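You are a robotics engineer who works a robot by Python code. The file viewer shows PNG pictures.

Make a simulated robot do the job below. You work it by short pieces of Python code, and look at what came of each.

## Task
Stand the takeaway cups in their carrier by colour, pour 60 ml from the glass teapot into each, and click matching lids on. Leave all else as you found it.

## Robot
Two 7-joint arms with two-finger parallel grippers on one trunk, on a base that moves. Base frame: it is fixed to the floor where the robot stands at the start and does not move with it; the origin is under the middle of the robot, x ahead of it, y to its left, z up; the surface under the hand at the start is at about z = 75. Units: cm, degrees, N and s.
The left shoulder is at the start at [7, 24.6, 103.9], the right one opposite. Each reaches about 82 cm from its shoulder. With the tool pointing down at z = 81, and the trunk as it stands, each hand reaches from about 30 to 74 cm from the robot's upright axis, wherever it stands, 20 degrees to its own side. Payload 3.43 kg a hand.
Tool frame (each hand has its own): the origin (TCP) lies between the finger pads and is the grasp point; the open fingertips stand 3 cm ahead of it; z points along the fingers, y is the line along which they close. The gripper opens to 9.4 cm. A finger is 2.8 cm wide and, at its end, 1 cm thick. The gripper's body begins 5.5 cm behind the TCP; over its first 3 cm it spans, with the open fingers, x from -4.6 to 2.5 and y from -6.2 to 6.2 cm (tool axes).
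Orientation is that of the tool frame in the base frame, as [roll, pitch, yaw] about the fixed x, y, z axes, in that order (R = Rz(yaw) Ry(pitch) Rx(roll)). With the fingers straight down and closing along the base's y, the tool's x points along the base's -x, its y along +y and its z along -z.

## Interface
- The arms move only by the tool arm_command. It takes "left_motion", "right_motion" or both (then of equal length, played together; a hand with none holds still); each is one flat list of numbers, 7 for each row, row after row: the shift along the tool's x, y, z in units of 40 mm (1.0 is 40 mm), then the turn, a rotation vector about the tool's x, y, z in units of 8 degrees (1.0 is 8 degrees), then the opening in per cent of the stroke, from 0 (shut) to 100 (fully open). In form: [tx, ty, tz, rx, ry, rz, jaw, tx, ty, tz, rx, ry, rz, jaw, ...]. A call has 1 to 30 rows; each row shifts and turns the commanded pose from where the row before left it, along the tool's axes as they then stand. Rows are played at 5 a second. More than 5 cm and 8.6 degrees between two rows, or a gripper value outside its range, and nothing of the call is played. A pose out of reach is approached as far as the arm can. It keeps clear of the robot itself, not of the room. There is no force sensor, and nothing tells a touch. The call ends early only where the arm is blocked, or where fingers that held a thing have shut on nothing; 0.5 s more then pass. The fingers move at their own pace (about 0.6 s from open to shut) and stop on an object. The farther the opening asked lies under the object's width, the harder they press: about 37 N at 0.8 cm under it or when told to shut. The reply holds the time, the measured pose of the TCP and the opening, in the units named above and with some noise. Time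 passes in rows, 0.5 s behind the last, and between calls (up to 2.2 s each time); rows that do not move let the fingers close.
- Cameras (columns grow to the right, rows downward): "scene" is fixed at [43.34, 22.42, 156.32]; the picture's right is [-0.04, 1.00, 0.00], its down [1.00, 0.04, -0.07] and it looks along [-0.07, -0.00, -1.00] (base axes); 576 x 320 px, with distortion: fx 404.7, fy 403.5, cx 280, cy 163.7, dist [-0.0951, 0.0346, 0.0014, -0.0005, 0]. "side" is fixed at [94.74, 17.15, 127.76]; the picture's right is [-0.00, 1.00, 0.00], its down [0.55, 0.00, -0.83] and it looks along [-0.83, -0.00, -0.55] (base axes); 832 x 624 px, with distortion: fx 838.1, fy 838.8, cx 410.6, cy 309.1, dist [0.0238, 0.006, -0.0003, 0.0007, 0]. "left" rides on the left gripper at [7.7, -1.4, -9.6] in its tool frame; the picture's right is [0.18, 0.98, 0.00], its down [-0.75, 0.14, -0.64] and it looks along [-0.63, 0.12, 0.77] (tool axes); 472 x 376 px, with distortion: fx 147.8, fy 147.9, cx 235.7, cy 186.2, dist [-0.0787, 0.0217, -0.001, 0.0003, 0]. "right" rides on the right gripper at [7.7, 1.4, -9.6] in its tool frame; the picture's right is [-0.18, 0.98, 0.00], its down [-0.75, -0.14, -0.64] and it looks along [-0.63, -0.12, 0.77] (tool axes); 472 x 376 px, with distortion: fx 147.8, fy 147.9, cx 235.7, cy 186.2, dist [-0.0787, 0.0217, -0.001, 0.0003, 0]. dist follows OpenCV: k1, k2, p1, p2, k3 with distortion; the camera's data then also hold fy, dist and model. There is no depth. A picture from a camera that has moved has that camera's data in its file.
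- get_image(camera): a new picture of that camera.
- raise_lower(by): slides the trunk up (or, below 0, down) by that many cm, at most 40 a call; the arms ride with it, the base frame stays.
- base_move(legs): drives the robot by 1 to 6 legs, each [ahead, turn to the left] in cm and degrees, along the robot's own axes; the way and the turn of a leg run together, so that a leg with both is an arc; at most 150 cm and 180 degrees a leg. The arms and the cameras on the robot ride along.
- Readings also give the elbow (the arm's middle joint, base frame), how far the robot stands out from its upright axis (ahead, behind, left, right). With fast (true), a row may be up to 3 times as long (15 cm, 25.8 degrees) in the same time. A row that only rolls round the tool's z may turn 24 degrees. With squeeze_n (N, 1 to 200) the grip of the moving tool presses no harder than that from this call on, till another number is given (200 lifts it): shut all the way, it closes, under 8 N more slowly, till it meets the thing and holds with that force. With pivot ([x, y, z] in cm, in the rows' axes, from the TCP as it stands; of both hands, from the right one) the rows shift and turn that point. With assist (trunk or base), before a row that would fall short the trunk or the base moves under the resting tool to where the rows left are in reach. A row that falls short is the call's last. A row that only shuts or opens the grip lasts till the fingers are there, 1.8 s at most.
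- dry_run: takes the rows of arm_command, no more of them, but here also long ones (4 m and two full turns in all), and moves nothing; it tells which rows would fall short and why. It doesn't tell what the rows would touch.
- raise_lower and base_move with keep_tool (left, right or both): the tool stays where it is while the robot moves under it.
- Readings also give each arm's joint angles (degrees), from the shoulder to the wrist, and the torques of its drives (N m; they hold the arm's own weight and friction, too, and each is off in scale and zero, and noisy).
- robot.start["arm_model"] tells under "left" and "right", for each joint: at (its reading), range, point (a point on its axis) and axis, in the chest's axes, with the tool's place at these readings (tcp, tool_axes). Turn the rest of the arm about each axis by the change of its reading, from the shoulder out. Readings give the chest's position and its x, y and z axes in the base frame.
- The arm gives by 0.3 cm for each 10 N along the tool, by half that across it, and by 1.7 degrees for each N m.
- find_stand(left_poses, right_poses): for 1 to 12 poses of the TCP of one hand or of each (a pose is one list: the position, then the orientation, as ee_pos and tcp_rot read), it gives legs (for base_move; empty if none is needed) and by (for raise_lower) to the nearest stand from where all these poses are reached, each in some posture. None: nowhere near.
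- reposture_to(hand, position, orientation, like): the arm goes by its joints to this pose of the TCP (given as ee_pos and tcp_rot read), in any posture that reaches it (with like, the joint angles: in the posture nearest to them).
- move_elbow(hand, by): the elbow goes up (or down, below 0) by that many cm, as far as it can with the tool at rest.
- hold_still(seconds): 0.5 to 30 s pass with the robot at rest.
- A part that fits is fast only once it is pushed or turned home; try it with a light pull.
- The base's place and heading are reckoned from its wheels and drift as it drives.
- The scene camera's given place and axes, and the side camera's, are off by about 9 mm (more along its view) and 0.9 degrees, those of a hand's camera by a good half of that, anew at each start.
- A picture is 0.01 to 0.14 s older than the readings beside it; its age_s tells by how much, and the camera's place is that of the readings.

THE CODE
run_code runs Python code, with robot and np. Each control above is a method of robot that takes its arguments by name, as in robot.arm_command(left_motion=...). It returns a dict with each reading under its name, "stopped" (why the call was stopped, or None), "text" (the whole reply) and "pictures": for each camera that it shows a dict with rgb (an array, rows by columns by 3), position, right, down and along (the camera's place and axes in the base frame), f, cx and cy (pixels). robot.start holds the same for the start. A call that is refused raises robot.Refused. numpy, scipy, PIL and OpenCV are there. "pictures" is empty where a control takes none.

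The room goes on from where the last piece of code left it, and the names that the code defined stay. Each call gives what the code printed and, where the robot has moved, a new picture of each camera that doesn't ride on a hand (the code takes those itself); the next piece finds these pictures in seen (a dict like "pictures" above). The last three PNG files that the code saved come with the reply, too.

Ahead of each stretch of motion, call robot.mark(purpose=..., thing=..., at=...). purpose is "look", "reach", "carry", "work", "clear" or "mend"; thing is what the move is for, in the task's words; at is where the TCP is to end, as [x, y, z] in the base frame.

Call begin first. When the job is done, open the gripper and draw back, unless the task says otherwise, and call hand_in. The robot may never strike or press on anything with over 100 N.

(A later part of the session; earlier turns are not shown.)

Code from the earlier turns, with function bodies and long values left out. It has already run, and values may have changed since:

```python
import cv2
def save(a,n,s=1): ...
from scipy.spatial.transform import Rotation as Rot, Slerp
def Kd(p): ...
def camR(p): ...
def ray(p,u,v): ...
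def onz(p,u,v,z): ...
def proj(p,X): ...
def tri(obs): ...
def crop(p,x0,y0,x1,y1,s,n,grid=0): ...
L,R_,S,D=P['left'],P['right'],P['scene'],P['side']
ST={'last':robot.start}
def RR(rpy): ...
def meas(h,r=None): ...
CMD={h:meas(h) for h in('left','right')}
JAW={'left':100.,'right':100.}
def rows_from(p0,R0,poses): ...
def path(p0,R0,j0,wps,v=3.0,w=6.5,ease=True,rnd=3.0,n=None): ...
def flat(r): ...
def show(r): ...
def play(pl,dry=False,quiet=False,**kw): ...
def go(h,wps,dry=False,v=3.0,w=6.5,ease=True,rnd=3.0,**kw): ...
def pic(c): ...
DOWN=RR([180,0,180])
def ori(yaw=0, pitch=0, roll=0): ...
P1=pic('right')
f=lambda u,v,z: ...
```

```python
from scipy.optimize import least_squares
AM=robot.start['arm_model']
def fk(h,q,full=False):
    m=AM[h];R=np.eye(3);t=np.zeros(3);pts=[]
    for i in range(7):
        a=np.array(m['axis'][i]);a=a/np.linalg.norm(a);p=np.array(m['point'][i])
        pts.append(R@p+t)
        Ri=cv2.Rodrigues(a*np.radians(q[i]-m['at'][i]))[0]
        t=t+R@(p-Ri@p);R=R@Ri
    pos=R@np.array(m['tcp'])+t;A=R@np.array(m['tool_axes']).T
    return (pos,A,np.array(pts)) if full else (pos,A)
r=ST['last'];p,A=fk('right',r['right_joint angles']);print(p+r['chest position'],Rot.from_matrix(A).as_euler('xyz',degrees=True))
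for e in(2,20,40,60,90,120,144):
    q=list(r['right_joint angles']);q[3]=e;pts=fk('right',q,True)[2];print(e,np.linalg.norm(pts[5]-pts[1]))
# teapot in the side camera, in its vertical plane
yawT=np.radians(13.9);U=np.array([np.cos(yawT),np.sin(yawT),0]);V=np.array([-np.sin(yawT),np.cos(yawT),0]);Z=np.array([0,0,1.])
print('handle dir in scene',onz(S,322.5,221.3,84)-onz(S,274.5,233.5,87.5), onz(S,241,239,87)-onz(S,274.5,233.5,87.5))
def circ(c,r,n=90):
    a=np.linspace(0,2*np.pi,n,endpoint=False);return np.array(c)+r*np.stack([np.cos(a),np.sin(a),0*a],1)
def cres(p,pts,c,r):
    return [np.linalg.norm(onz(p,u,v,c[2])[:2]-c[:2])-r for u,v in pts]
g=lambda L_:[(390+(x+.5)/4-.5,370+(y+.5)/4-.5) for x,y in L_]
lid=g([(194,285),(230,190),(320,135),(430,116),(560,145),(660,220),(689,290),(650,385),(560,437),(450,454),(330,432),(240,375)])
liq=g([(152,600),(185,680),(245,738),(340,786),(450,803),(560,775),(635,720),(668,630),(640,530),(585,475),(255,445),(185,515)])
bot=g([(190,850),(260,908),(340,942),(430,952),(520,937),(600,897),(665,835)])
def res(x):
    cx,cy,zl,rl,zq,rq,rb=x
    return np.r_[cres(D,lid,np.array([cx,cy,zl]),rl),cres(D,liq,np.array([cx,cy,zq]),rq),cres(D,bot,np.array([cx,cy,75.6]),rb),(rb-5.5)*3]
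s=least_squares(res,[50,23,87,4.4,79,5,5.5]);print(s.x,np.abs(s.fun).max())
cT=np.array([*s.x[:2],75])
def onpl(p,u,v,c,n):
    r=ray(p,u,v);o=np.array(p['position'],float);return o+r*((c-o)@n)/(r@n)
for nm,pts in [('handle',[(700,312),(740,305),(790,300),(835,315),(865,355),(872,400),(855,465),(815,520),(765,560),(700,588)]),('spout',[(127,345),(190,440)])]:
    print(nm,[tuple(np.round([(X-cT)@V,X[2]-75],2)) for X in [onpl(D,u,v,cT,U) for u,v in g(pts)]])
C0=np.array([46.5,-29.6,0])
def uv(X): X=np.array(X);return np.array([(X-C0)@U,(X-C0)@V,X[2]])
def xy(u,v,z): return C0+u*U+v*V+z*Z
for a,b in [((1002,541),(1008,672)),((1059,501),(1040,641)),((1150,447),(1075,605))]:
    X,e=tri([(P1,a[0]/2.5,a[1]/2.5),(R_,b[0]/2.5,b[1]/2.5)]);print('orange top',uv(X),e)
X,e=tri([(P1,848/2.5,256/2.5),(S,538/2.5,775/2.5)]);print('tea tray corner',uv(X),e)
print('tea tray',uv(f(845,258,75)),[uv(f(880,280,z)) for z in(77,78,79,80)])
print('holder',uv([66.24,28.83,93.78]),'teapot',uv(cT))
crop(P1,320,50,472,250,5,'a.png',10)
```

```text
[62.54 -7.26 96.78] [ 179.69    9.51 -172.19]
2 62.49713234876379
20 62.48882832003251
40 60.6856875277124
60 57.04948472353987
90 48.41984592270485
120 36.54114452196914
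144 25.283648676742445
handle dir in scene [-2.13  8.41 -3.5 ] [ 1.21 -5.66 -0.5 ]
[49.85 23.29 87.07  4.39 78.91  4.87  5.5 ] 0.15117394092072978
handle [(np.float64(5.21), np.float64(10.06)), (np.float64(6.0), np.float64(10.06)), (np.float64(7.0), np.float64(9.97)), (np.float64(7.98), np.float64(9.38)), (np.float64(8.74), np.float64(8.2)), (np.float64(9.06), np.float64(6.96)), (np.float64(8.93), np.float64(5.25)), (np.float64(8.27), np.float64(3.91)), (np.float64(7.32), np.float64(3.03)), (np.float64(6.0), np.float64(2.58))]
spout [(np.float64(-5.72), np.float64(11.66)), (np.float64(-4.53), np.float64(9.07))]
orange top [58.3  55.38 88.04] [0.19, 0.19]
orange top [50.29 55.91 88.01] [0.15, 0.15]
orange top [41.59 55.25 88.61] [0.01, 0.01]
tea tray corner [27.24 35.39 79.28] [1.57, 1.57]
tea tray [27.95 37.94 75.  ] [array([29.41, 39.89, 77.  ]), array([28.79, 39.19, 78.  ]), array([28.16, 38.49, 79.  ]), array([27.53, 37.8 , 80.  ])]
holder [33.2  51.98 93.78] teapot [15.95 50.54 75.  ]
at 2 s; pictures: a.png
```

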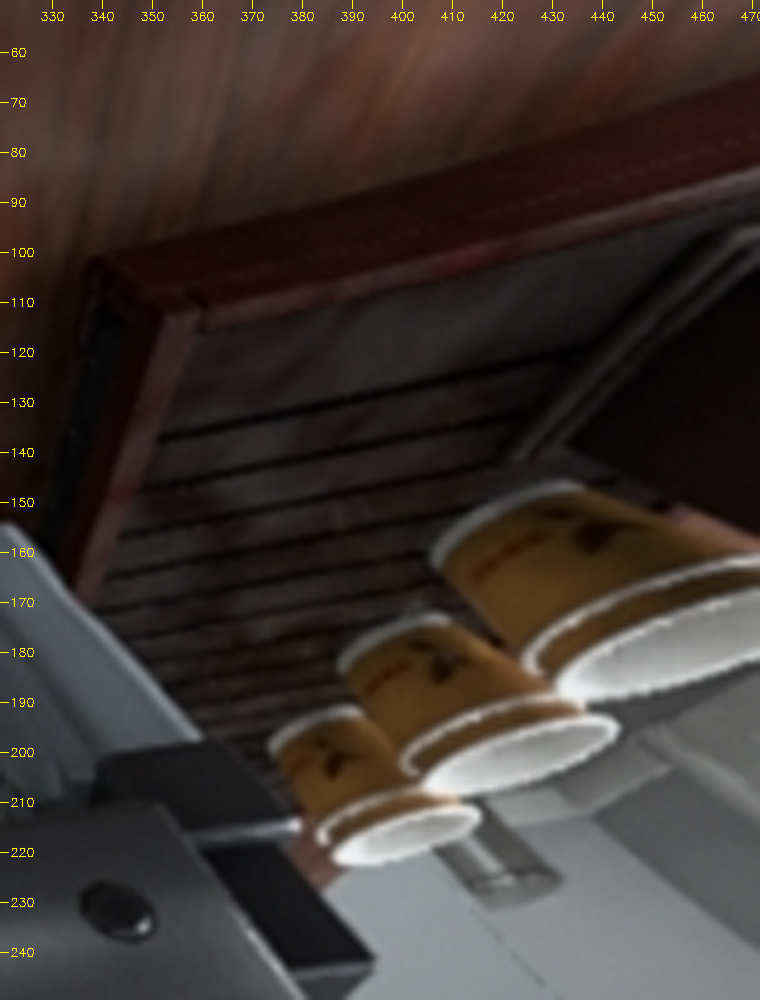

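```python
RT=Rot.from_euler('z',13.9,degrees=True)
def ik(h,p,Rm,q0,wreg=0.01,qpref=None):
    lo,hi=np.array(AM[h]['range']).T; q0=np.clip(q0,lo+1e-3,hi-1e-3); qp=q0 if qpref is None else qpref
    def f_(q):
        pp,A=fk(h,q);return np.r_[pp-p,np.degrees(cv2.Rodrigues(A.T@Rm)[0][:,0])*.4,wreg*(q-qp)]
    s=least_squares(f_,q0,bounds=(lo,hi),max_nfev=60);return s.x,np.linalg.norm(s.fun[:6])
def tochest(st,p,R):
    u0,v0,th,z=st;Rz=Rot.from_euler('z',th,degrees=True)
    return Rz.inv().apply(np.array(p)-[u0,v0,z]),(Rz.inv()*R)
# teapot frame: x toward spout, z up, origin base centre
def grasp_T(phi,r,z):
    a=np.radians(phi);tz=np.array([np.sin(a),0,-np.cos(a)]);tx=np.array([np.cos(a),0,np.sin(a)])
    return np.array([-r,0,z]),Rot.from_matrix(np.stack([tx,np.cross(tz,tx),tz],1))
LIP=np.array([5.8,0,11.7])
def potR(az,tilt): return Rot.from_euler('z',az,degrees=True)*Rot.from_euler('y',tilt,degrees=True)
def tcp_for_lip(lip,az,tilt,G):
    Rp=potR(az,tilt);return np.array(lip)+Rp.apply(G[0]-LIP),Rp*G[1]
rng=np.random.default_rng(0)
def sols(h,st,p,R,n=25):
    pc,Rc=tochest(st,p,R);lo,hi=np.array(AM[h]['range']).T;out=[]
    for i in range(n):
        q,e=ik(h,pc,Rc.as_matrix(),rng.uniform(lo,hi),0.004,(lo+hi)/2)
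        if e<.15 and not any(np.abs(q-o).max()<8 for o in out): out.append(q)
    return out
for st in[(-9,34,-8,104),(-9,34,-8,114)]:
  for phi,r_,z_ in[(55,8.7,5.6),(88,7.8,9)]:
    G=grasp_T(phi,r_,z_);print('stand',st,'phi',phi)
    for nm,lip,az,t in[('grasp',[16,44.7,86.7],-90,0),('red0',[32.4,26,92],-90,0),('red78',[32.4,24,85],-90,78),('blue50',[48.3,24,88],-70,55),('blue88',[48.3,24,85],-70,88)]:
        p,R=tcp_for_lip(lip,az,t,G)
        for q in sols('left',st,p,R,12): print('  ',nm,q.round(0),'elbow',fk('left',q,True)[2][3].round(0))
```

```text
stand (-9, 34, -8, 104) phi 55
   grasp [ 125.    4.  -48.  143. -143.  102.  126.] elbow [32. 29. 15.]
   grasp [ -20.  147.  128.  143. -159.   62.  165.] elbow [17. 42. 21.]
   grasp [ 41. 129.  92. 143.  -8. -55.  71.] elbow [-3. 49. 12.]
   grasp [  92.  138.   60.  143.  100.   80. -117.] elbow [-13.  46.  -2.]
   grasp [159.  32. -52. 143.  56. -63.  18.] elbow [17. 42. 21.]
   red0 [147.  47.  11. 130.  31. -28.  67.] elbow [21. 45. 15.]
   red0 [ 92.  77.  74. 130. 113.  41. -64.] elbow [16. 52. -0.]
   red78 [168. -23.  29.  97.  23. -90. 159.] elbow [15. 12. 25.]
   red78 [130.  12.  68.  97.  82. 123. -52.] elbow [30. 28. 18.]
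   red78 [ 120.   15.   77.   97.  -13. -135. -135.] elbow [32. 29. 14.]
   blue50 [154. -14.  12.  89.  29. -74. 152.] elbow [22. 17. 24.]
   blue50 [120.  28.  70.  89.  84. 104. -39.] elbow [31. 36. 13.]
   blue88 [ 116.  -18.   43.   31.   27. -162. -136.] elbow [32. 14. 10.]
   blue88 [118. -20.  35.  31.  74. 157. -98.] elbow [32. 13. 10.]
stand (-9, 34, -8, 104) phi 88
   grasp [ 59. 119.  69. 131.  18. -83.  66.] elbow [-4. 51.  5.]
   grasp [ 108.  143.   43.  131.  114.   99. -135.] elbow [-13.  44.  -9.]
   grasp [ -66.   32. -138.  131.   -7. -104.  112.] elbow [-14.  42. -12.]
   grasp [ -50.   16. -138.  131.   86.  124. -130.] elbow [-13.  34. -19.]
   red0 [107.  75.  46. 125.  32. -43.  60.] elbow [17. 52.  1.]
   red0 [ -64.  109. -145.  125. -164.   45. -149.] elbow [18. 52.  3.]
   red0 [  45.   78.  112.  125.  164.   41. -120.] elbow [14. 52. -5.]
   red78 [ 118.   30.   82.  108.  -36.  -94. -157.] elbow [31. 36. 12.]
   red78 [168.  -6.  30. 108.  25. -61. 140.] elbow [16. 20. 27.]
   red78 [118.  30.  81. 108.  88.  94. -34.] elbow [31. 36. 12.]
   blue50 [157.   5.  18. 103.  33. -42. 125.] elbow [21. 26. 25.]
   blue50 [ -66.  136. -103.  103.  -51.  -67. -167.] elbow [28. 43.  9.]
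   blue50 [111.  44.  80. 103.  89.  69. -24.] elbow [28. 43.  8.]
   blue50 [ 117.   43.   73.  103.  -49.  -65. -169.] elbow [28. 42. 10.]
   blue88 [141. -19.  16.  62.  31. -90. 168.] elbow [26. 14. 19.]
   blue88 [115.   7.  74.  62.  81. 111. -47.] elbow [34. 25. 11.]
   blue88 [ 119.    6.   67.   62.  -22. -106. -159.] elbow [33. 25. 13.]
stand (-9, 34, -8, 114) phi 55
   grasp [ 110.   19.  -34.  130. -129.   88.  126.] elbow [33. 35.  7.]
   grasp [  98.  128.   38.  130.  101.   66. -123.] elbow [-9. 49. -4.]
   grasp [ 52. 111.  70. 130. -18. -45.  64.] elbow [ 0. 53.  4.]
   grasp [ -53.  139.  146.  130. -140.   61.  146.] elbow [25. 45. 11.]
   grasp [ -66.   36. -147.  130.  -51.  -87.  108.] elbow [-13.  43. -11.]
   red0 [ 70.  72.  80. 122. 113.  32. -74.] elbow [18. 51. -4.]
   red0 [ 122.   48.   19.  122. -153.   23. -147.] elbow [25. 46.  8.]
   red0 [120.  51.  22. 122.  28. -21.  53.] elbow [25. 47.  7.]
   red78 [ 113.   14.   70.  101.  -31. -118. -142.] elbow [34. 29. 10.]
   red78 [118.  11.  65. 101.  78. 111. -40.] elbow [33. 28. 13.]
   blue50 [145. -18.   9.  93.  28. -58. 143.] elbow [25. 15. 21.]
   blue50 [111.  29.  66.  93.  81.  91. -31.] elbow [32. 36.  8.]
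   blue88 [ 107.  -14.   50.   40.   -2. -140. -146.] elbow [34. 16.  6.]
   blue88 [107. -14.  49.  40.  72. 139. -74.] elbow [34. 15.  6.]
stand (-9, 34, -8, 114) phi 88
   grasp [ 72. 102.  45. 116.  20. -79.  51.] elbow [ 3. 53. -1.]
   grasp [ 117.  137.   24.  116.  111.   96. -147.] elbow [-10.  45. -12.]
   grasp [125.  66. -26. 116.  56. -88.  25.] elbow [17. 52.  4.]
   grasp [ 101.   34.  -25.  116. -163.  117.  117.] elbow [30. 42.  2.]
   red0 [ 86.  66.  51. 114.  41. -50.  44.] elbow [21. 50. -3.]
   red0 [ 115.   24.    3.  114. -129.   90.  156.] elbow [32. 36.  9.]
   red78 [ 113.   29.   72.  113.  -51.  -78. -161.] elbow [32. 36. 10.]
   red78 [159. -13.  27. 113.  27. -43. 128.] elbow [19. 17. 25.]
   blue50 [103.  45.  74. 106.  84.  56. -19.] elbow [29. 43.  4.]
   blue50 [145.   5.  17. 106.  38. -27. 107.] elbow [26. 26. 22.]
   blue50 [ 111.   43.   65.  106.  -62.  -50. -172.] elbow [29. 42.  7.]
   blue88 [106.   9.  72.  68.  80.  99. -37.] elbow [35. 26.  7.]
   blue88 [ 112.    7.   62.   68.  -32.  -92. -162.] elbow [34. 25. 10.]
   blue88 [134. -23.  12.  68.  28. -74. 160.] elbow [28. 13. 16.]
at 2 s; pictures: none, as the robot has not moved
```

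```python
st=(-10,34,-6,103.9)
G=grasp_T(82,7.8,9)
p,R=tcp_for_lip([16,54.7,94],-90,0,G)
pc,Rc=tochest(st,p,R);print(p,pc,Rc.as_euler('xyz',degrees=True))
q0=np.array(ST['last']['left_joint angles'])
for seed in ([108,135,35,125,112,97,-140],[80,110,50,125,130,90,-140],[130,140,20,125,112,97,-140],[100,100,20,125,140,90,-160]):
    q1,e=ik('left',pc,Rc.as_matrix(),np.array(seed,float));print(q1.round(0),round(e,2),'elbow',fk('left',q1,True)[2][3].round(0))
    for s_ in np.linspace(0,1,7):
        pp,A,pts=fk('left',q0+(q1-q0)*s_,True);print('    ',(pp+[0,0,103.9]).round(0),(pts[5]+[0,0,103.9]).round(0),(pts[3]+[0,0,103.9]).round(0))
print('right')
for nm,p in[('gc',[52,15.5,83]),('bc',[43.3,15.3,83]),('rc',[26.3,6.6,83]),('rr',[32.4,23.5,85]),('br',[48.3,23.5,85]),('bl',[27,14,80]),('rl',[46.7,7.3,80])]:
    for yaw in (0,180):
        print(nm,yaw,[q.round(0).tolist() for q in sols('right',st,p,ori(yaw),8)])
```

```text
[16.  68.3 91.3] [ 22.27  36.83 -12.6 ] [180. -82. -84.]
[ 107.  138.   66.  123.  115.  117. -134.] 0.01 elbow [-12.  46.  -7.]
     [37. 36. 96.] [ 37.  36. 115.] [ 15.  17. 131.]
     [45. 28. 86.] [ 40.  34. 103.] [ 20.  29. 130.]
     [48. 23. 81.] [40. 31. 96.] [ 22.  41. 123.]
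     [47. 23. 78.] [40. 31. 94.] [ 19.  49. 113.]
     [41. 26. 78.] [38. 36. 94.] [ 11.  53. 104.]
     [33. 30. 82.] [33. 46. 93.] [-0. 52. 98.]
     [22. 37. 91.] [20. 56. 94.] [-12.  46.  97.]
[  84.  133.   75.  123.  129.  109. -144.] 0.01 elbow [-10.  48.   1.]
     [37. 36. 96.] [ 37.  36. 115.] [ 15.  17. 131.]
     [44. 26. 84.] [ 40.  33. 101.] [ 22.  29. 129.]
     [46. 20. 77.] [39. 29. 93.] [ 25.  40. 121.]
     [43. 20. 74.] [38. 28. 90.] [ 22.  48. 112.]
     [37. 23. 74.] [37. 34. 89.] [ 13.  53. 104.]
     [30. 29. 80.] [31. 45. 90.] [  1.  53. 101.]
     [22. 37. 91.] [20. 56. 94.] [-10.  48. 105.]
[ 117.  142.   63.  123.  107.  123. -130.] 0.02 elbow [-11.  44. -11.]
     [37. 36. 96.] [ 37.  36. 115.] [ 15.  17. 131.]
     [45. 28. 87.] [ 40.  35. 104.] [ 19.  30. 130.]
     [49. 24. 83.] [40. 31. 98.] [ 21.  41. 123.]
     [49. 25. 81.] [40. 31. 96.] [ 18.  50. 114.]
     [43. 28. 80.] [39. 37. 96.] [ 10.  54. 104.]
     [34. 31. 84.] [33. 46. 95.] [-0. 52. 96.]
     [22. 37. 91.] [20. 56. 94.] [-11.  44.  93.]
[  91.  134.   72.  123.  125.  111. -141.] 0.02 elbow [-11.  47.  -1.]
     [37. 36. 96.] [ 37.  36. 115.] [ 15.  17. 131.]
     [44. 27. 84.] [ 40.  34. 102.] [ 21.  29. 129.]
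     [46. 21. 78.] [39. 30. 94.] [ 24.  40. 122.]
     [45. 21. 75.] [39. 29. 91.] [ 21.  49. 112.]
     [39. 24. 75.] [37. 35. 91.] [ 13.  53. 104.]
     [31. 29. 81.] [32. 45. 91.] [  1.  53. 101.]
     [22. 37. 91.] [20. 56. 94.] [-11.  47. 103.]
right
gc 0 [[117.0, -4.0, 19.0, 55.0, 4.0, -75.0, 35.0], [117.0, -5.0, 17.0, 55.0, 145.0, 75.0, 172.0]]
gc 180 []
bc 0 [[131.0, 6.0, 25.0, 87.0, -13.0, -60.0, 42.0], [126.0, 15.0, 35.0, 87.0, -26.0, -66.0, 52.0], [133.0, 0.0, 19.0, 87.0, -3.0, -58.0, 35.0]]
bc 180 [[106.0, 30.0, 66.0, 87.0, 78.0, 90.0, 20.0], [117.0, 24.0, 50.0, 87.0, -40.0, -77.0, -116.0]]
rc 0 [[134.0, 60.0, 39.0, 130.0, 76.0, 82.0, -151.0], [158.0, 8.0, 5.0, 130.0, -10.0, -35.0, 21.0], [-40.0, 124.0, -147.0, 130.0, -56.0, -76.0, 73.0], [-57.0, 115.0, -129.0, 130.0, 69.0, 90.0, -153.0]]
rc 180 [[158.0, -23.0, -5.0, 130.0, -149.0, 42.0, -49.0], [127.0, 64.0, 47.0, 130.0, 71.0, 88.0, 28.0], [159.0, -19.0, -4.0, 130.0, 45.0, -39.0, 157.0], [-66.0, 112.0, -119.0, 130.0, 64.0, 95.0, 25.0]]
rr 0 [[148.0, -4.0, 29.0, 110.0, -5.0, -49.0, 48.0], [141.0, 8.0, 37.0, 110.0, -24.0, -55.0, 65.0]]
rr 180 [[123.0, 24.0, 57.0, 110.0, -45.0, -76.0, -93.0], [109.0, 30.0, 70.0, 110.0, 76.0, 90.0, 43.0]]
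br 0 [[124.0, -9.0, 24.0, 65.0, 3.0, -72.0, 44.0]]
br 180 [[101.0, 12.0, 72.0, 65.0, 78.0, 97.0, 15.0], [113.0, 6.0, 51.0, 65.0, -28.0, -84.0, -117.0]]
bl 0 [[140.0, 26.0, 29.0, 127.0, -50.0, -50.0, 71.0], [151.0, -0.0, 16.0, 127.0, -9.0, -30.0, 31.0], [-45.0, 147.0, -146.0, 127.0, -55.0, -58.0, 77.0], [122.0, 45.0, 48.0, 127.0, 77.0, 74.0, -135.0]]
bl 180 [[112.0, 50.0, 58.0, 127.0, 69.0, 83.0, 43.0]]
rl 0 [[117.0, 23.0, 36.0, 77.0, -31.0, -70.0, 45.0], [125.0, 6.0, 14.0, 77.0, -3.0, -59.0, 25.0], [106.0, 32.0, 57.0, 77.0, 86.0, 83.0, -172.0], [123.0, -23.0, -21.0, 77.0, -160.0, 64.0, 140.0], [70.0, 35.0, 112.0, 77.0, 32.0, 118.0, 172.0]]
rl 180 [[102.0, 34.0, 63.0, 77.0, 79.0, 87.0, 7.0]]
at 2 s; pictures: none, as the robot has not moved
```

```python
def dry_st(h,st,poses):
    out=[]
    for p,R in poses:
        pc,Rc=tochest(st,p,R);out.append((pc+np.array(ST['last']['chest position']),Rc,100))
    r=robot.dry_run(**{h+'_motion':flat(rows_from(*CMD[h],out))});print(r['text'])
for zt in(104,112):
 for phi in(82,):
  for az in(-90,-105):
    st=(-10,34,-6,zt);G=grasp_T(phi,7.8,9)
    seq=[([16,54.7,96],-90,0),([16,44.7,86.7],-90,0),([16,42,92],-90,0),([20,30,92],-90,30),([32.4,24,88],az,55),([32.4,24,85],az,80),([40.3,24,86],az,70),([40.3,24,85],az,85),([48.3,24,86],az,75),([48.3,24,85],az,92),([48.3,24,88],az,60),([20,30,92],-90,30),([16,44.7,90],-90,0)]
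    print(zt,phi,az,end=' ');dry_st('left',st,[tcp_for_lip(l,a,t,G) for l,a,t in seq])
st=(-10,34,-6,104)
dry_st('right',st,[([52,20,97],ori(-80)),([50,15.5,92],ori(-170)),([52,15.5,83],ori(180)),([40.3,23.5,88],ori(180)),([43,15.5,83],ori(180)),([48.3,23.5,83],ori(180)),([26.3,6.6,83],ori(180)),([32.4,23.5,85],ori(180)),([27,14,79],ori(180)),([46.7,7.3,79],ori(180))])
```

```text
104 82 -90 left hand would fall short: row 4, 5, 6, 7, 8, 9, 10, 11, 12, 13 (row 4: joint 4 at its end (1 is at the shoulder); short by 13.9 cm and 28.0 degrees; another posture of the arm reaches the last pose; with assist the robot looks for a place from which the rows are in reach)
104 82 -105 left hand would fall short: row 4, 5, 6, 7, 8, 9, 10, 11, 12, 13 (row 4: joint 4 at its end (1 is at the shoulder); short by 13.9 cm and 28.0 degrees; another posture of the arm reaches the last pose; with assist the robot looks for a place from which the rows are in reach)
112 82 -90 left hand would fall short: row 4, 5, 6, 7, 8, 10, 11, 12, 13 (row 4: joint 4 at its end (1 is at the shoulder); short by 9.7 cm and 19.0 degrees; another posture of the arm reaches the last pose; with assist the robot looks for a place from which the rows are in reach)
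112 82 -105 left hand would fall short: row 4, 5, 6, 10, 11, 12, 13 (row 4: joint 4 at its end (1 is at the shoulder); short by 9.7 cm and 19.0 degrees; another posture of the arm reaches the last pose; with assist the robot looks for a place from which the rows are in reach)
every row is in reach
at 2 s; pictures: scene, side
```

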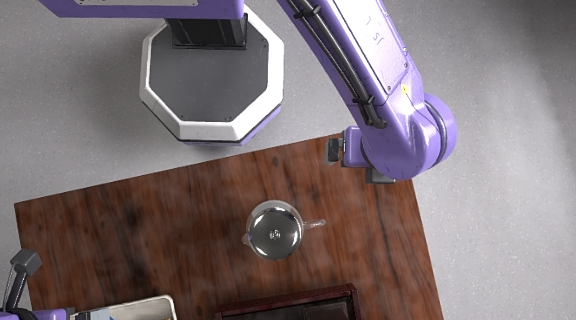

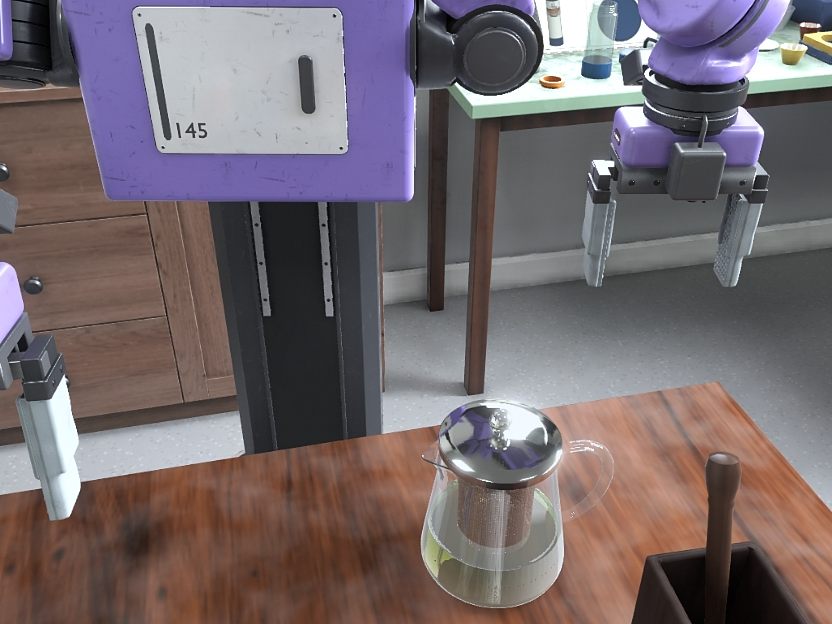

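```python
def play(pl,dry=False,quiet=False,**kw):
    N=max(len(x) for x in pl.values())
    pl={h:list(x)+[x[-1]]*(N-len(x)) for h,x in pl.items()}
    rows={h:rows_from(*CMD[h],x) for h,x in pl.items()}
    idx=np.unique(np.linspace(0,N-1,min(N,30)).round().astype(int))
    r=robot.dry_run(**{h+'_motion':flat(rows_from(*CMD[h],[x[i] for i in idx])) for h,x in pl.items()})
    if dry: print(N,r['text']); return r
    if 'every row is in reach' not in r['text']: raise RuntimeError('dry run: '+r['text'])
    for i in range(0,N,30):
        r=robot.arm_command(**{h+'_motion':flat(x[i:i+30]) for h,x in rows.items()},**kw); ST['last']=r
        for h,x in pl.items():
            e=x[min(i+30,N)-1]; CMD[h]=(e[0],e[1]); JAW[h]=e[2]
        if r['stopped'] or 'out of reach' in r['text']:
            print(r['text'])
            for h in pl: CMD[h]=meas(h)
            raise RuntimeError('ended early')
    if not quiet: show(r,list(pl))
    return r
KNOWN=set(robot.start.keys())
def show(r,hs=('left','right')):
    print('t',r['time'],'stopped',r['stopped'],'base',r['robot x, y, heading'],'chest',r['chest position'],{k:r[k] for k in r if k not in KNOWN})
    for h in hs: print(h,r[h+'_ee_pos'],'uv',uv(r[h+'_ee_pos']),r[h+'_tcp_rot'],'err',meas(h,r)[0]-CMD[h][0],'gap',r[h+'_finger_gap'],'\n   q',r[h+'_joint angles'],'tau',r[h+'_joint torques'],'el',uv(r[h+'_elbow']))
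def pic(c):
    r=robot.get_image(camera=c); p=dict(r['pictures'][c])
    rr=r if 'left_ee_pos' in r else ST['last']
    p['tcp']={h:meas(h,rr) for h in('left','right')};p['gap']={h:rr[h+'_finger_gap'] for h in('left','right')};p['t']=rr['time']
    return p
robot.mark(purpose="reach",thing="takeaway cups and glass teapot",at=[55,-13,97])
pl={'left':path(*CMD['left'],100,[([22.3,39,95],RR([180,-82,-84]),100)],n=25),
    'right':path(*CMD['right'],100,[([58.8,-10,97],ori(-83,5),100),([55,-13,97],ori(-174),100)],n=25)}
play(pl)
L2=pic('left');R2=pic('right');S2=pic('scene');D2=pic('side')
save(L2['rgb'],'l.png',2.5);save(R2['rgb'],'r.png',2.5)
print(uv(onz(P1,280,210.5,75)))
```

```text
t 7.6 stopped None base [-0.07, 0.28, 0.3] chest [0.03, 0.01, 103.94] {"left joints allow a turn about the tool's z of": [230.0, -110.0], "right joints allow a turn about the tool's z of": [160.0, -180.0]}
left [22.34, 39.13, 95.11] uv [-6.94 72.52 95.11] [179.6, -81.9, -83.6] err [0.04 0.13 0.11] gap 9.41 
   q [159.1, 27.5, -63.8, 120.6, 84.2, -138.4, 59.6] tau [5.69, -8.9, -1.02, -2.64, 0.24, -0.44, 0.0] el [-11.71  74.91 126.24]
right [54.72, -13.18, 96.94] uv [11.92 13.96 96.94] [-179.7, 0.0, 6.3] err [-0.28 -0.18 -0.06] gap 9.4 
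   q [127.4, 25.9, 57.0, 83.4, 95.4, 97.8, 8.8] tau [15.61, 0.3, 7.61, -5.0, 0.01, 0.03, 0.06] el [-17.66  -1.02 119.04]
[65.36 24.06 75.  ]
at 8 s; pictures: scene, side, l.png, r.png
```

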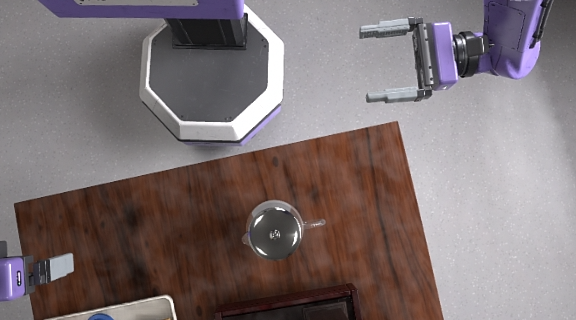

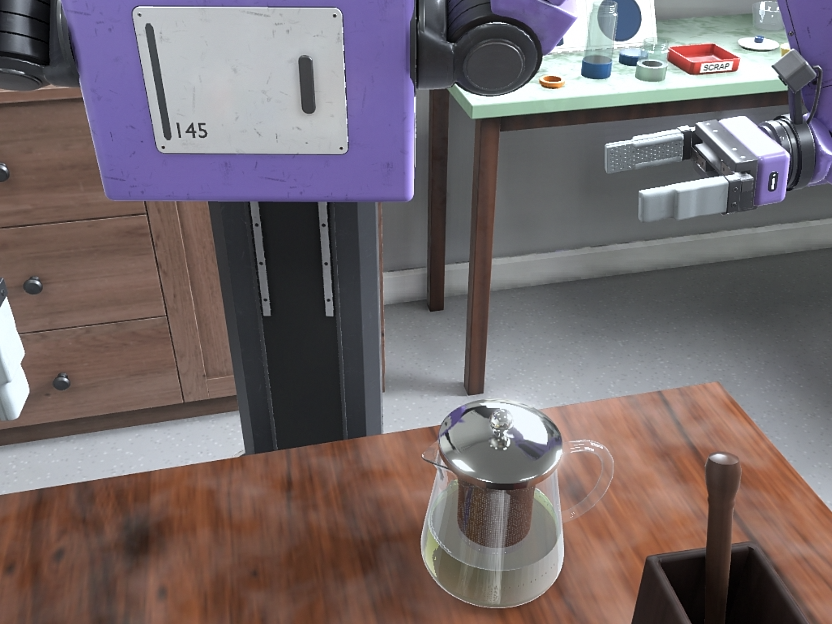

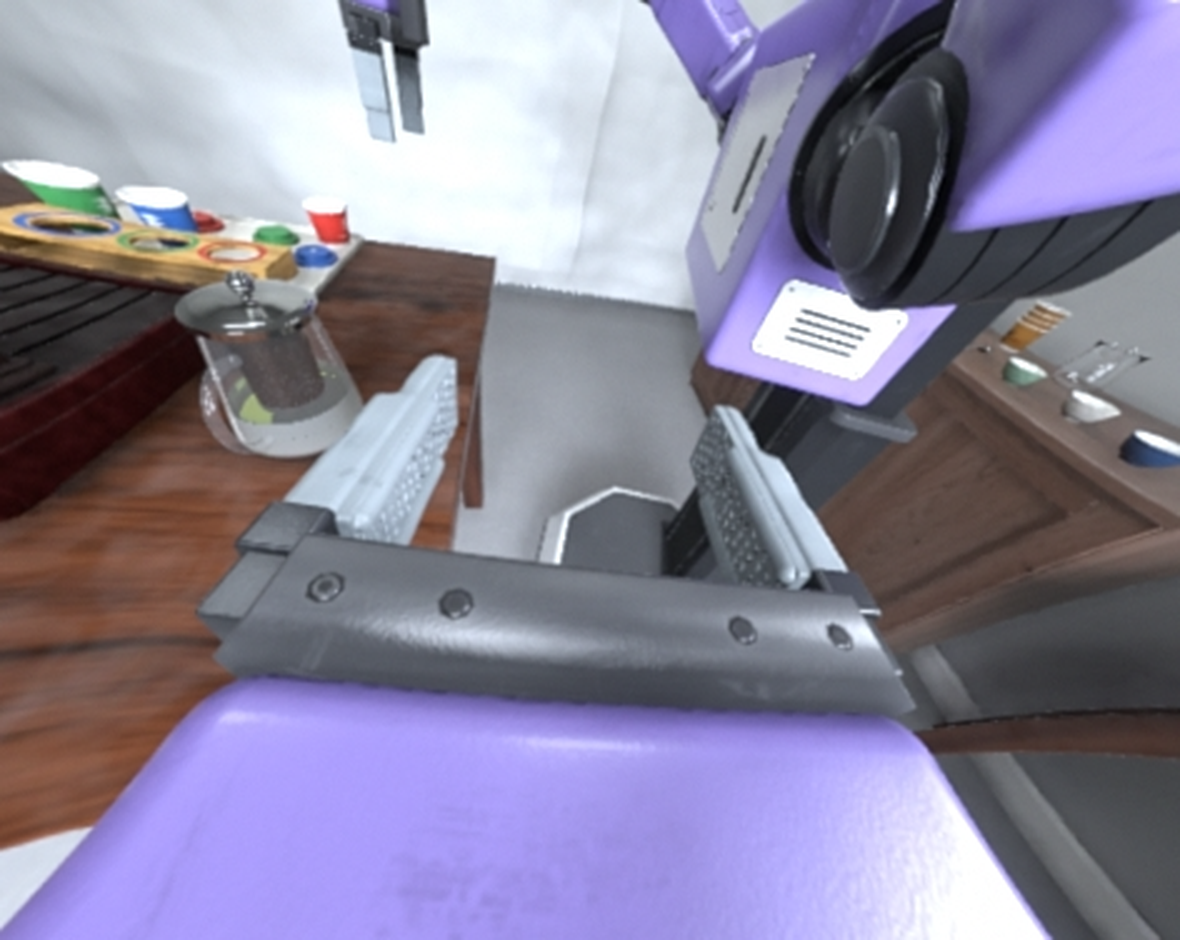

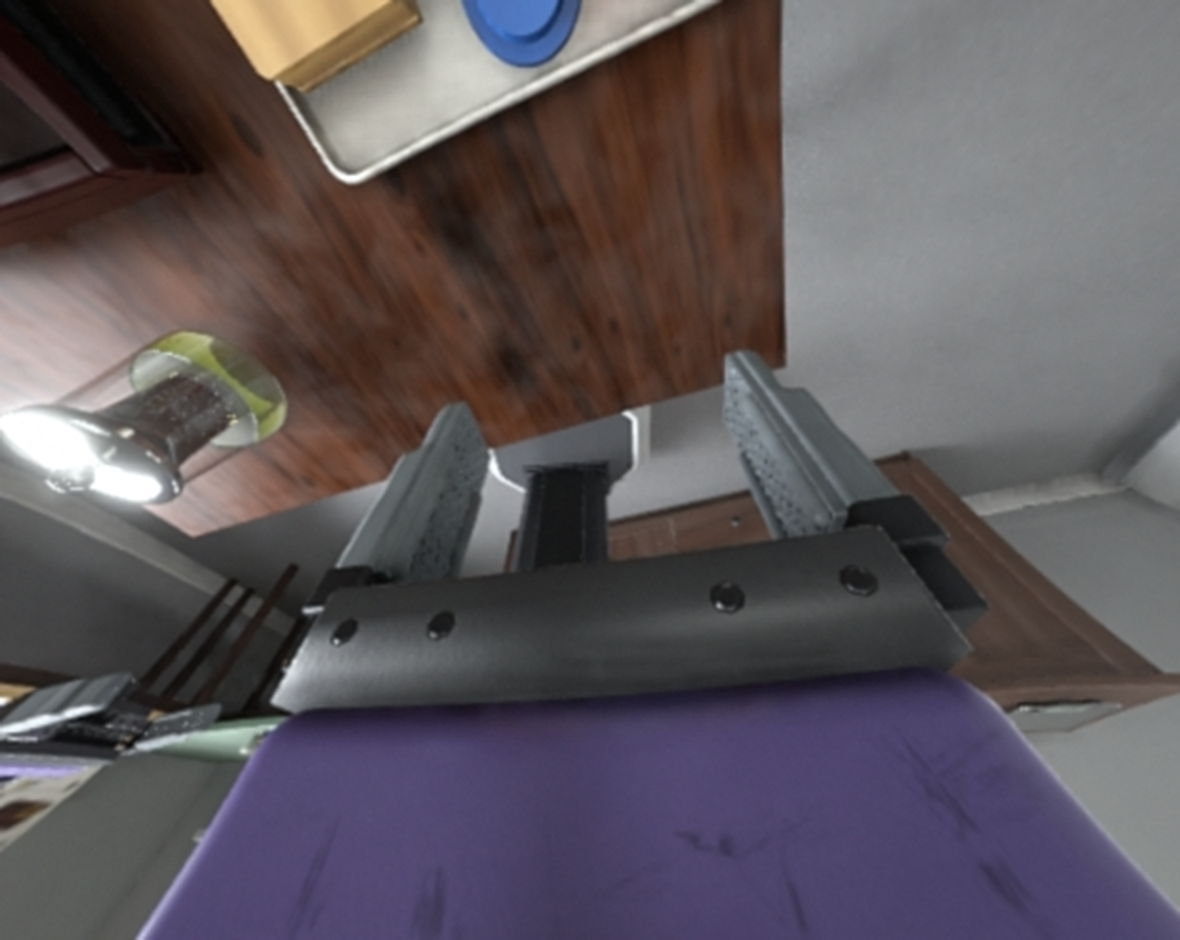

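```python
crop(L2,165,130,285,230,8,'a.png',10)
print('leg',uv(onz(L2,483/2.5,507/2.5,0)),uv(onz(L2,465/2.5,505/2.5,0)))
print('base top',tri([(L2,614/2.5,487/2.5),(S2,360/2.5,95/2.5)]),tri([(L2,549/2.5,517/2.5),(S2,350/2.5,245/2.5)]))
for z in(20,26): print([onz(S2,u/2.5,v/2.5,z)[:2].round(1).tolist() for u,v in[(360,95),(350,245),(450,350),(600,352),(710,250),(710,105)]])
print([onz(S2,u/2.5,v/2.5,10)[:2].round(1).tolist() for u,v in[(460,362),(607,364),(702,278)]])
print('chest',tri([(L2,706/2.5,362/2.5),(D2,412,199)]),tri([(L2,687/2.5,255/2.5),(D2,106,199)]))
def potseq(az):
    return [([16,52,90],-90,0),([16,44.7,86.7],-90,0),([16,42,90],-90,0),([19,27,94],-90,0),([24,19,97],-90,20),([29,21,93],-90,45),([32.4,24,88],az,60),([32.4,24,85],az,80),([40.3,24,86],az,70),([40.3,24,85],az,85),([48.3,24,86],az,75),([48.3,24,85],az,92),([48.3,24,88],az,70),([29,21,93],-90,45),([24,19,97],-90,20),([19,27,94],-90,0),([16,44.7,90],-90,0)]
for st in[(-10,34,-6,112),(-10,34,-6,118),(-11,34,-4,115),(-10,34,-9,118)]:
  for az in(-80,-90,-105):
    print(st,az,end=' ');dry_st('left',st,[tcp_for_lip(l,a,t,G) for l,a,t in potseq(az)])
```

```text
leg [ 3.92  8.88 -0.  ] [ 9.74  8.23 -0.  ]
base top (array([  3.97, -18.49,  33.21]), [7.97, 7.97]) (array([ 18.83, -22.92,  11.34]), [10.21, 10.21])
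[[-9.0, -27.6], [12.7, -27.3], [26.9, -12.4], [26.4, 8.2], [11.7, 22.6], [-9.0, 21.8]]
[[-6.7, -25.4], [14.1, -25.1], [27.6, -10.8], [27.2, 8.8], [13.1, 22.5], [-6.7, 21.8]]
[[27.4, -13.3], [26.9, 8.2], [13.7, 21.5]]
chest (array([12.9 , 17.01, 87.83]), [0.07, 0.07]) (array([ 12.29, -16.17,  87.28]), [0.2, 0.2])
(-10, 34, -6, 112) -80 left hand would fall short: row 5, 12, 16 (row 5: joint 4 at its end (1 is at the shoulder); short by 9.0 cm and 15.0 degrees; another posture of the arm reaches the last pose; with assist the robot looks for a place from which the rows are in reach)
(-10, 34, -6, 112) -90 left hand would fall short: row 5, 12, 16 (row 5: joint 4 at its end (1 is at the shoulder); short by 9.0 cm and 15.0 degrees; another posture of the arm reaches the last pose; with assist the robot looks for a place from which the rows are in reach)
(-10, 34, -6, 112) -105 left hand would fall short: row 5, 12, 16 (row 5: joint 4 at its end (1 is at the shoulder); short by 9.0 cm and 15.0 degrees; another posture of the arm reaches the last pose; with assist the robot looks for a place from which the rows are in reach)
(-10, 34, -6, 118) -80 left hand would fall short: row 8, 12 (row 8: the arm would meet the robot's body; short by 4.0 cm and 19.0 degrees; another posture of the arm reaches the last pose; with assist the robot looks for a place from which the rows are in reach)
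(-10, 34, -6, 118) -90 left hand would fall short: row 8, 12 (row 8: the arm would meet the robot's body; short by 4.0 cm and 19.0 degrees; another posture of the arm reaches the last pose; with assist the robot looks for a place from which the rows are in reach)
(-10, 34, -6, 118) -105 left hand would fall short: row 8, 12 (row 8: the arm would meet the robot's body; short by 3.8 cm and 18.0 degrees; another posture of the arm reaches the last pose; with assist the robot looks for a place from which the rows are in reach)
(-11, 34, -4, 115) -80 left hand would fall short: row 8, 12 (row 8: the arm would meet the robot's body; short by 3.9 cm and 19.0 degrees; another posture of the arm reaches the last pose; with assist the robot looks for a place from which the rows are in reach)
(-11, 34, -4, 115) -90 left hand would fall short: row 8, 12 (row 8: the arm would meet the robot's body; short by 4.1 cm and 20.0 degrees; another posture of the arm reaches the last pose; with assist the robot looks for a place from which the rows are in reach)
(-11, 34, -4, 115) -105 left hand would fall short: row 8, 12 (row 8: the arm would meet the robot's body; short by 3.4 cm and 16.0 degrees; another posture of the arm reaches the last pose; with assist the robot looks for a place from which the rows are in reach)
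(-10, 34, -9, 118) -80 left hand would fall short: row 8 (row 8: the arm would meet the robot's body; short by 3.8 cm and 17.0 degrees; another posture of the arm reaches the last pose; with assist the robot looks for a place from which the rows are in reach)
(-10, 34, -9, 118) -90 left hand would fall short: row 8 (row 8: the arm would meet the robot's body; short by 3.7 cm and 18.0 degrees; another posture of the arm reaches the last pose; with assist the robot looks for a place from which the rows are in reach)
(-10, 34, -9, 118) -105 left hand would fall short: row 8 (row 8: the arm would meet the robot's body; short by 3.3 cm and 15.0 degrees; another posture of the arm reaches the last pose; with assist the robot looks for a place from which the rows are in reach)
at 8 s; pictures: scene, side, a.png
```

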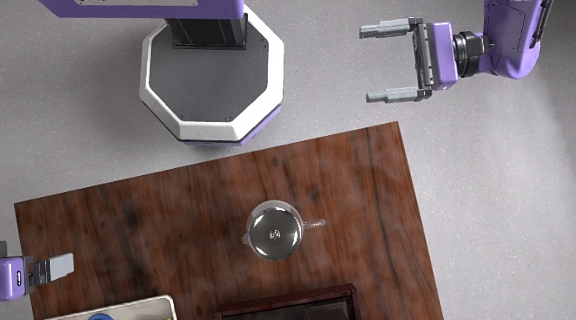

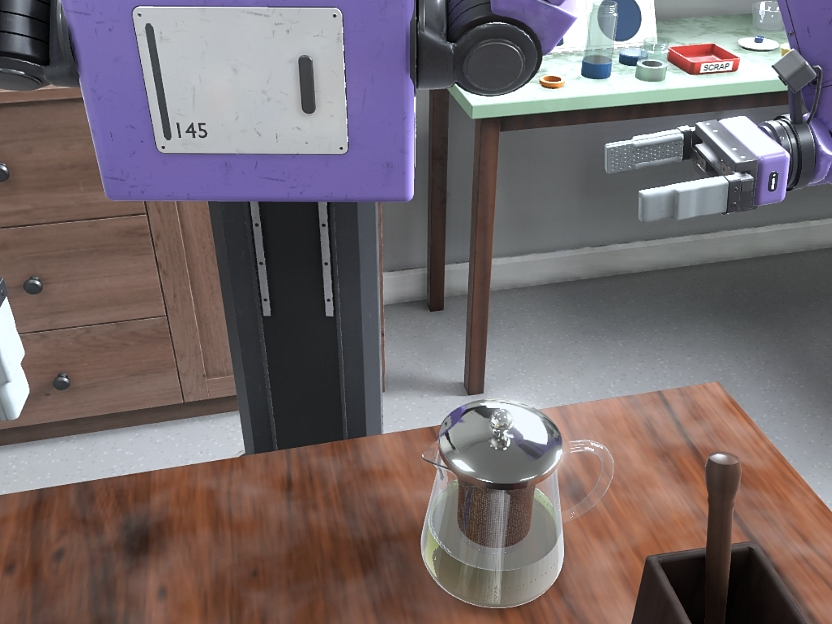

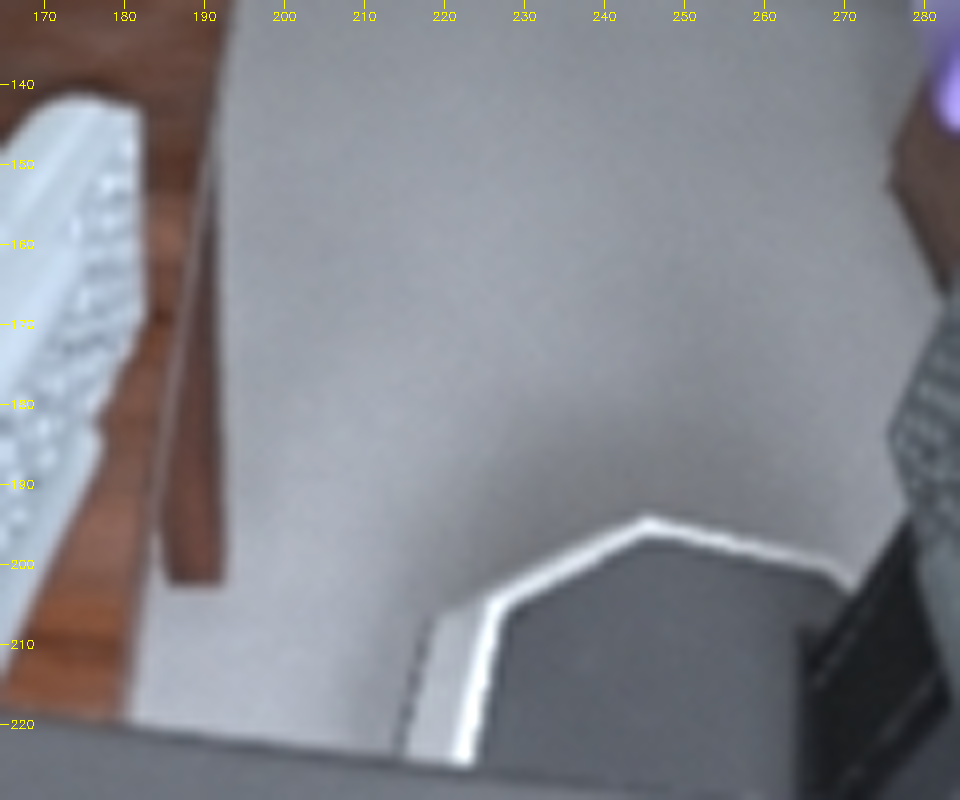

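```python
def ik_sw(h,p,Rm,psi,q0):
    def f_(q):
        pp,A,pts=fk(h,q,True);sh=np.array(AM[h]['point'][1]);a=pts[5]-sh;a/=np.linalg.norm(a)
        side=np.cross([0,0,1],a);side/=np.linalg.norm(side);up=np.cross(a,side)
        e=pts[3]-sh;ang=np.degrees(np.arctan2(e@side,e@up))
        return np.r_[pp-p,np.degrees(cv2.Rodrigues(A.T@Rm)[0][:,0])*.4,((ang-psi+180)%360-180)*.2]
    s=least_squares(f_,q0,max_nfev=40);return s.x,np.linalg.norm(s.fun)
def margins(h,st,poses,seed,psis):
    lo,hi=np.array(AM[h]['range']).T;qs=np.array(seed,float);mid=len(psis)//2
    for p,R in poses:
        pc,Rc=tochest(st,p,R);out={}
        for order in(range(mid,len(psis)),range(mid,-1,-1)):
            q=qs.copy()
            for i in order:
                q,e=ik_sw(h,pc,Rc.as_matrix(),psis[i],q)
                if i==mid: qm=q.copy()
                m=np.minimum(q-lo,hi-q);out[i]='%4d(%d)'%(m.min(),m.argmin()+1) if e<.3 else '   --- '
        qs=qm;print(' '.join(out[i] for i in range(len(psis))),qm.round(0))
st=(-10,37,-8,116);G=grasp_T(85,7.8,9)
psis=[0,20,40,60,80,100,120];print(psis)
poses=[tcp_for_lip(l,a,t,G) for l,a,t in potseq(-80)[:12]]
print('q6>0');margins('left',st,poses,[100,120,30,116,120,96,-150],psis)
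print('q6<0');margins('left',st,poses,[72,102,45,116,20,-79,51],psis)
```

```text
[0, 20, 40, 60, 80, 100, 120]
q6>0
 -40(7)  -22(7)   -4(7)   10(7)   17(2)    2(2)  -11(2) [  90.  115.   39.  113.  137.   89. -162.]
 -44(7)  -26(7)   -7(7)   10(7)   22(2)    5(2)  -11(2) [ 105.  107.   17.  117.  146.   71. -162.]
 -47(7)  -29(5)  -12(5)   10(5)   18(4)    8(2)   -9(2) [  88.  104.   34.  125.  153.   64. -160.]
 -77(5)  -76(5)  -71(5)  -58(5)  -28(5)    4(3)  -17(3) [ 104.   62.   21.  135.  222.   43. -196.]
-105(5) -105(5) -105(5) -105(5) -106(5) -106(5) -106(5) [ 125.   46.   36.  140.  270.   11. -189.]
-282(5) -253(5) -186(5) -141(5) -127(5) -121(5) -119(5) [ 128.   41.   51.  129.  305.  -29. -189.]
-251(5) -196(5) -150(5) -132(5) -125(5) -121(5) -119(5) [ 124.   34.   57.  123.  297.  -47. -160.]
-212(5) -183(5) -161(5) -148(5) -140(5) -136(5) -136(5) [ 117.   16.   66.  105.  313.  -76. -151.]
-225(5) -191(5) -164(5) -147(5) -136(5) -130(5) -125(5) [ 116.   23.   61.   99.  312.  -64. -170.]
-213(5) -189(5) -170(5) -156(5) -146(5) -139(5) -136(5) [ 112.    8.   65.   82.  321.  -87. -161.]
-221(5) -196(5) -174(5) -157(5) -144(5) -134(5) -125(5) [ 110.   13.   62.   73.  322.  -77. -179.]
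-218(5) -199(5) -181(5) -165(5) -151(5) -138(5) -126(5) [ 103.   -9.   65.   43.  330. -107. -171.]
q6<0
   1(3)   19(3)   30(4)   30(4)   17(2)    2(2)  -11(2) [ 90. 115.  39. 113.   9. -89.  70.]
 -17(3)  -17(3)   27(4)   27(4)   22(2)    5(2)  -11(2) [106. 107.  17. 116.   6. -71.  58.]
 -13(3)  -11(3)   18(3)   18(4)   18(4)    8(2)   -9(2) [ 88. 104.  34. 125.   8. -64.  55.]
   9(4)    9(4)    9(4)    9(4)    9(4)    4(3)  -17(3) [104.  62.  21. 135.  64. -43.   6.]
   4(4)    4(4)    4(4)    4(4)    4(4)    4(4)    4(4) [125.  46.  36. 140.  96. -11.  -3.]
 -81(5)  -61(5)    1(5)   15(4)   15(4)   15(4)   15(4) [128.  41.  51. 129. 110.  29. -24.]
 -57(5)   -6(5)   20(4)   20(4)   20(4)   20(4)   20(4) [124.  34.  57. 123.  92.  47.  -5.]
  -8(5)   18(2)   30(2)   38(2)   39(4)   39(4)   26(6) [117.  16.  66. 105.  90.  76. -14.]
 -23(5)    9(5)   35(2)   44(4)   44(4)   44(4)   27(3) [116.  23.  61.  99.  97.  64. -24.]
   0(5)   13(2)   23(2)   31(2)   35(2)   35(2)   23(6) [112.   8.  65.  82.  90.  87. -32.]
  -9(5)   16(5)   28(2)   35(2)   39(2)   39(2)   28(3) [110.  13.  62.  73.  98.  77. -43.]
  -3(2)    3(2)    9(2)   14(2)   16(2)   16(2)   13(2) [103.  -9.  64.  43.  82. 107. -59.]
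at 8 s; pictures: none, as the robot has not moved
```

```python
def potseq2(a1,az):
    return [([16,52,90],-90,0),([16,44.7,86.7],-90,0),([16,42,90],-90,0),([20,27,92],(a1-90)/2,0),([27,20,96],a1,15),([30,21,94],a1,35),([31,22,91],a1,48),([32.4,24,88],az,60),([32.4,24,85],az,80),([40.3,24,86],az,70),([40.3,24,85],az,85),([48.3,24,86],az,75),([48.3,24,85],az,92),([48.3,24,88],az,70),([31,22,91],a1,48),([30,21,94],a1,35),([27,20,96],a1,15),([20,27,92],(a1-90)/2,0),([16,44.7,90],-90,0),([16,44.7,86.7],-90,0)]
for st in[(-10,37,-8,112),(-10,37,-8,118)]:
  for a1 in(-65,-78,-90,-105):
    print(st,a1,end=' ');dry_st('left',st,[tcp_for_lip(l,a,t,G) for l,a,t in potseq2(a1,-75)])
for zt in(100,104,108,112):
    print(zt,end=' ');dry_st('right',(-10,37,-8,zt),[([43,15.5,83],ori(180)),([48.3,23.5,83],ori(180)),([52.5,15.5,83],ori(180)),([40.3,23.5,88],ori(180)),([26.3,6.6,83],ori(180)),([32.4,23.5,85],ori(180)),([27,14,79],ori(180)),([46.7,7.3,79],ori(180))])
```

```text
(-10, 37, -8, 112) -65 left hand would fall short: row 4, 5, 6, 7, 8, 9, 10, 11, 12, 13, 16, 17, 18, 19, 20 (row 4: joint 4 at its end (1 is at the shoulder); short by 2.9 cm and 2.0 degrees; another posture of the arm reaches the last pose; with assist the robot looks for a place from which the rows are in reach)
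(-10, 37, -8, 112) -78 left hand would fall short: row 5, 6, 7, 8, 9, 10, 13, 17, 18, 19, 20 (row 5: joint 4 at its end (1 is at the shoulder); short by 9.4 cm and 13.0 degrees; another posture of the arm reaches the last pose; with assist the robot looks for a place from which the rows are in reach)
(-10, 37, -8, 112) -90 left hand would fall short: row 9, 13 (row 9: the arm would meet the robot's body; short by 2.5 cm and 12.0 degrees; another posture of the arm reaches the last pose; with assist the robot looks for a place from which the rows are in reach)
(-10, 37, -8, 112) -105 left hand would fall short: row 9, 13 (row 9: the arm would meet the robot's body; short by 2.5 cm and 12.0 degrees; another posture of the arm reaches the last pose; with assist the robot looks for a place from which the rows are in reach)
(-10, 37, -8, 118) -65 left hand would fall short: row 5, 6, 7, 8, 9, 13, 16, 17, 18, 19, 20 (row 5: joint 4 at its end (1 is at the shoulder); short by 6.2 cm and 11.0 degrees; another posture of the arm reaches the last pose; with assist the robot looks for a place from which the rows are in reach)
(-10, 37, -8, 118) -78 left hand would fall short: row 13 (row 13: the arm would meet the other arm; short by 0.6 cm and 3.0 degrees; another posture of the arm reaches the last pose; with assist the robot looks for a place from which the rows are in reach)
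(-10, 37, -8, 118) -90 left hand would fall short: row 9, 13 (row 9: the arm would meet the robot's body; short by 3.9 cm and 18.0 degrees; another posture of the arm reaches the last pose; with assist the robot looks for a place from which the rows are in reach)
(-10, 37, -8, 118) -105 left hand would fall short: row 9, 13 (row 9: the arm would meet the robot's body; short by 3.3 cm and 16.0 degrees; another posture of the arm reaches the last pose; with assist the robot looks for a place from which the rows are in reach)
100 every row is in reach
104 every row is in reach
108 every row is in reach
112 every row is in reach
at 8 s; pictures: scene, side
```

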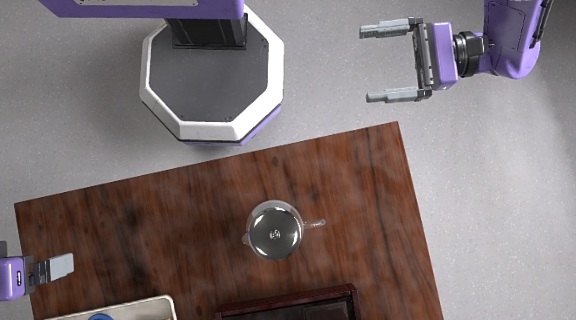

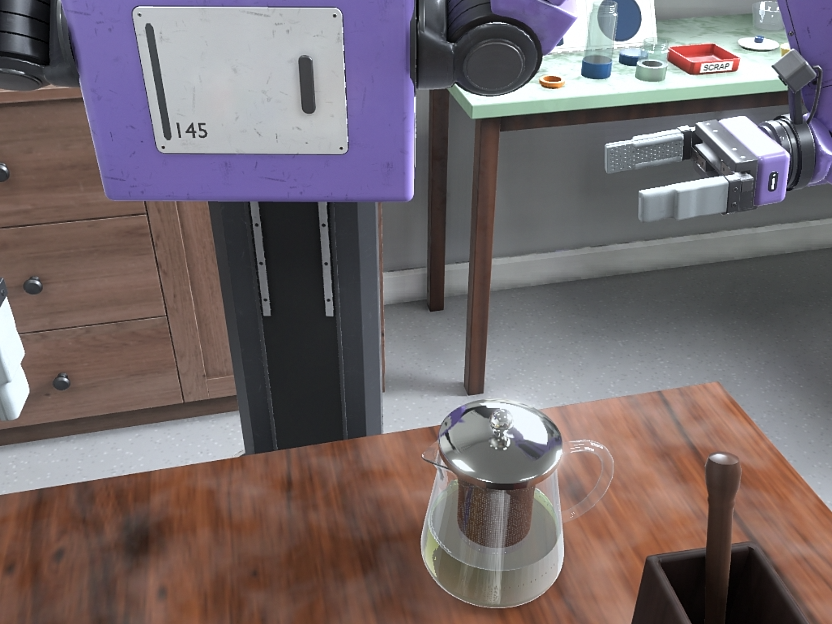

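```python
robot.mark(purpose="reach",thing="blue takeaway cup",at=[float(x) for x in xy(42.3,16.3,97)])
r=robot.base_move(legs=[[10,10],[18.2,-4.4]]);ST['last']=r
for h in CMD: CMD[h]=meas(h)
show(r)
L3=pic('left');R3=pic('right');S3=pic('scene');D3=pic('side')
save(L3['rgb'],'l.png',2.5);save(R3['rgb'],'r.png',2.5)
```

```text
t 10.7 stopped None base [27.3, 3.13, 5.2] chest [27.35, 3.19, 104.02] {}
left [46.15, 43.89, 95.11] uv [17.31 71.42 95.11] [179.5, -81.9, -78.5] err [0. 0. 0.] gap 9.41 
   q [159.1, 27.5, -63.8, 120.6, 84.2, -138.4, 59.6] tau [6.07, -9.3, -0.74, -2.77, 0.15, -0.4, 0.03] el [ 12.26  73.67 126.24]
right [83.12, -5.18, 96.95] uv [41.41 14.91 96.95] [-179.7, 0.1, 11.3] err [0. 0. 0.] gap 9.4 
   q [127.5, 25.9, 57.0, 83.4, 95.4, 97.9, 8.7] tau [15.59, -0.02, 7.58, -5.31, 0.0, 0.06, 0.0] el [ 13.13  -2.72 119.06]
at 11 s; pictures: scene, side, l.png, r.png
```

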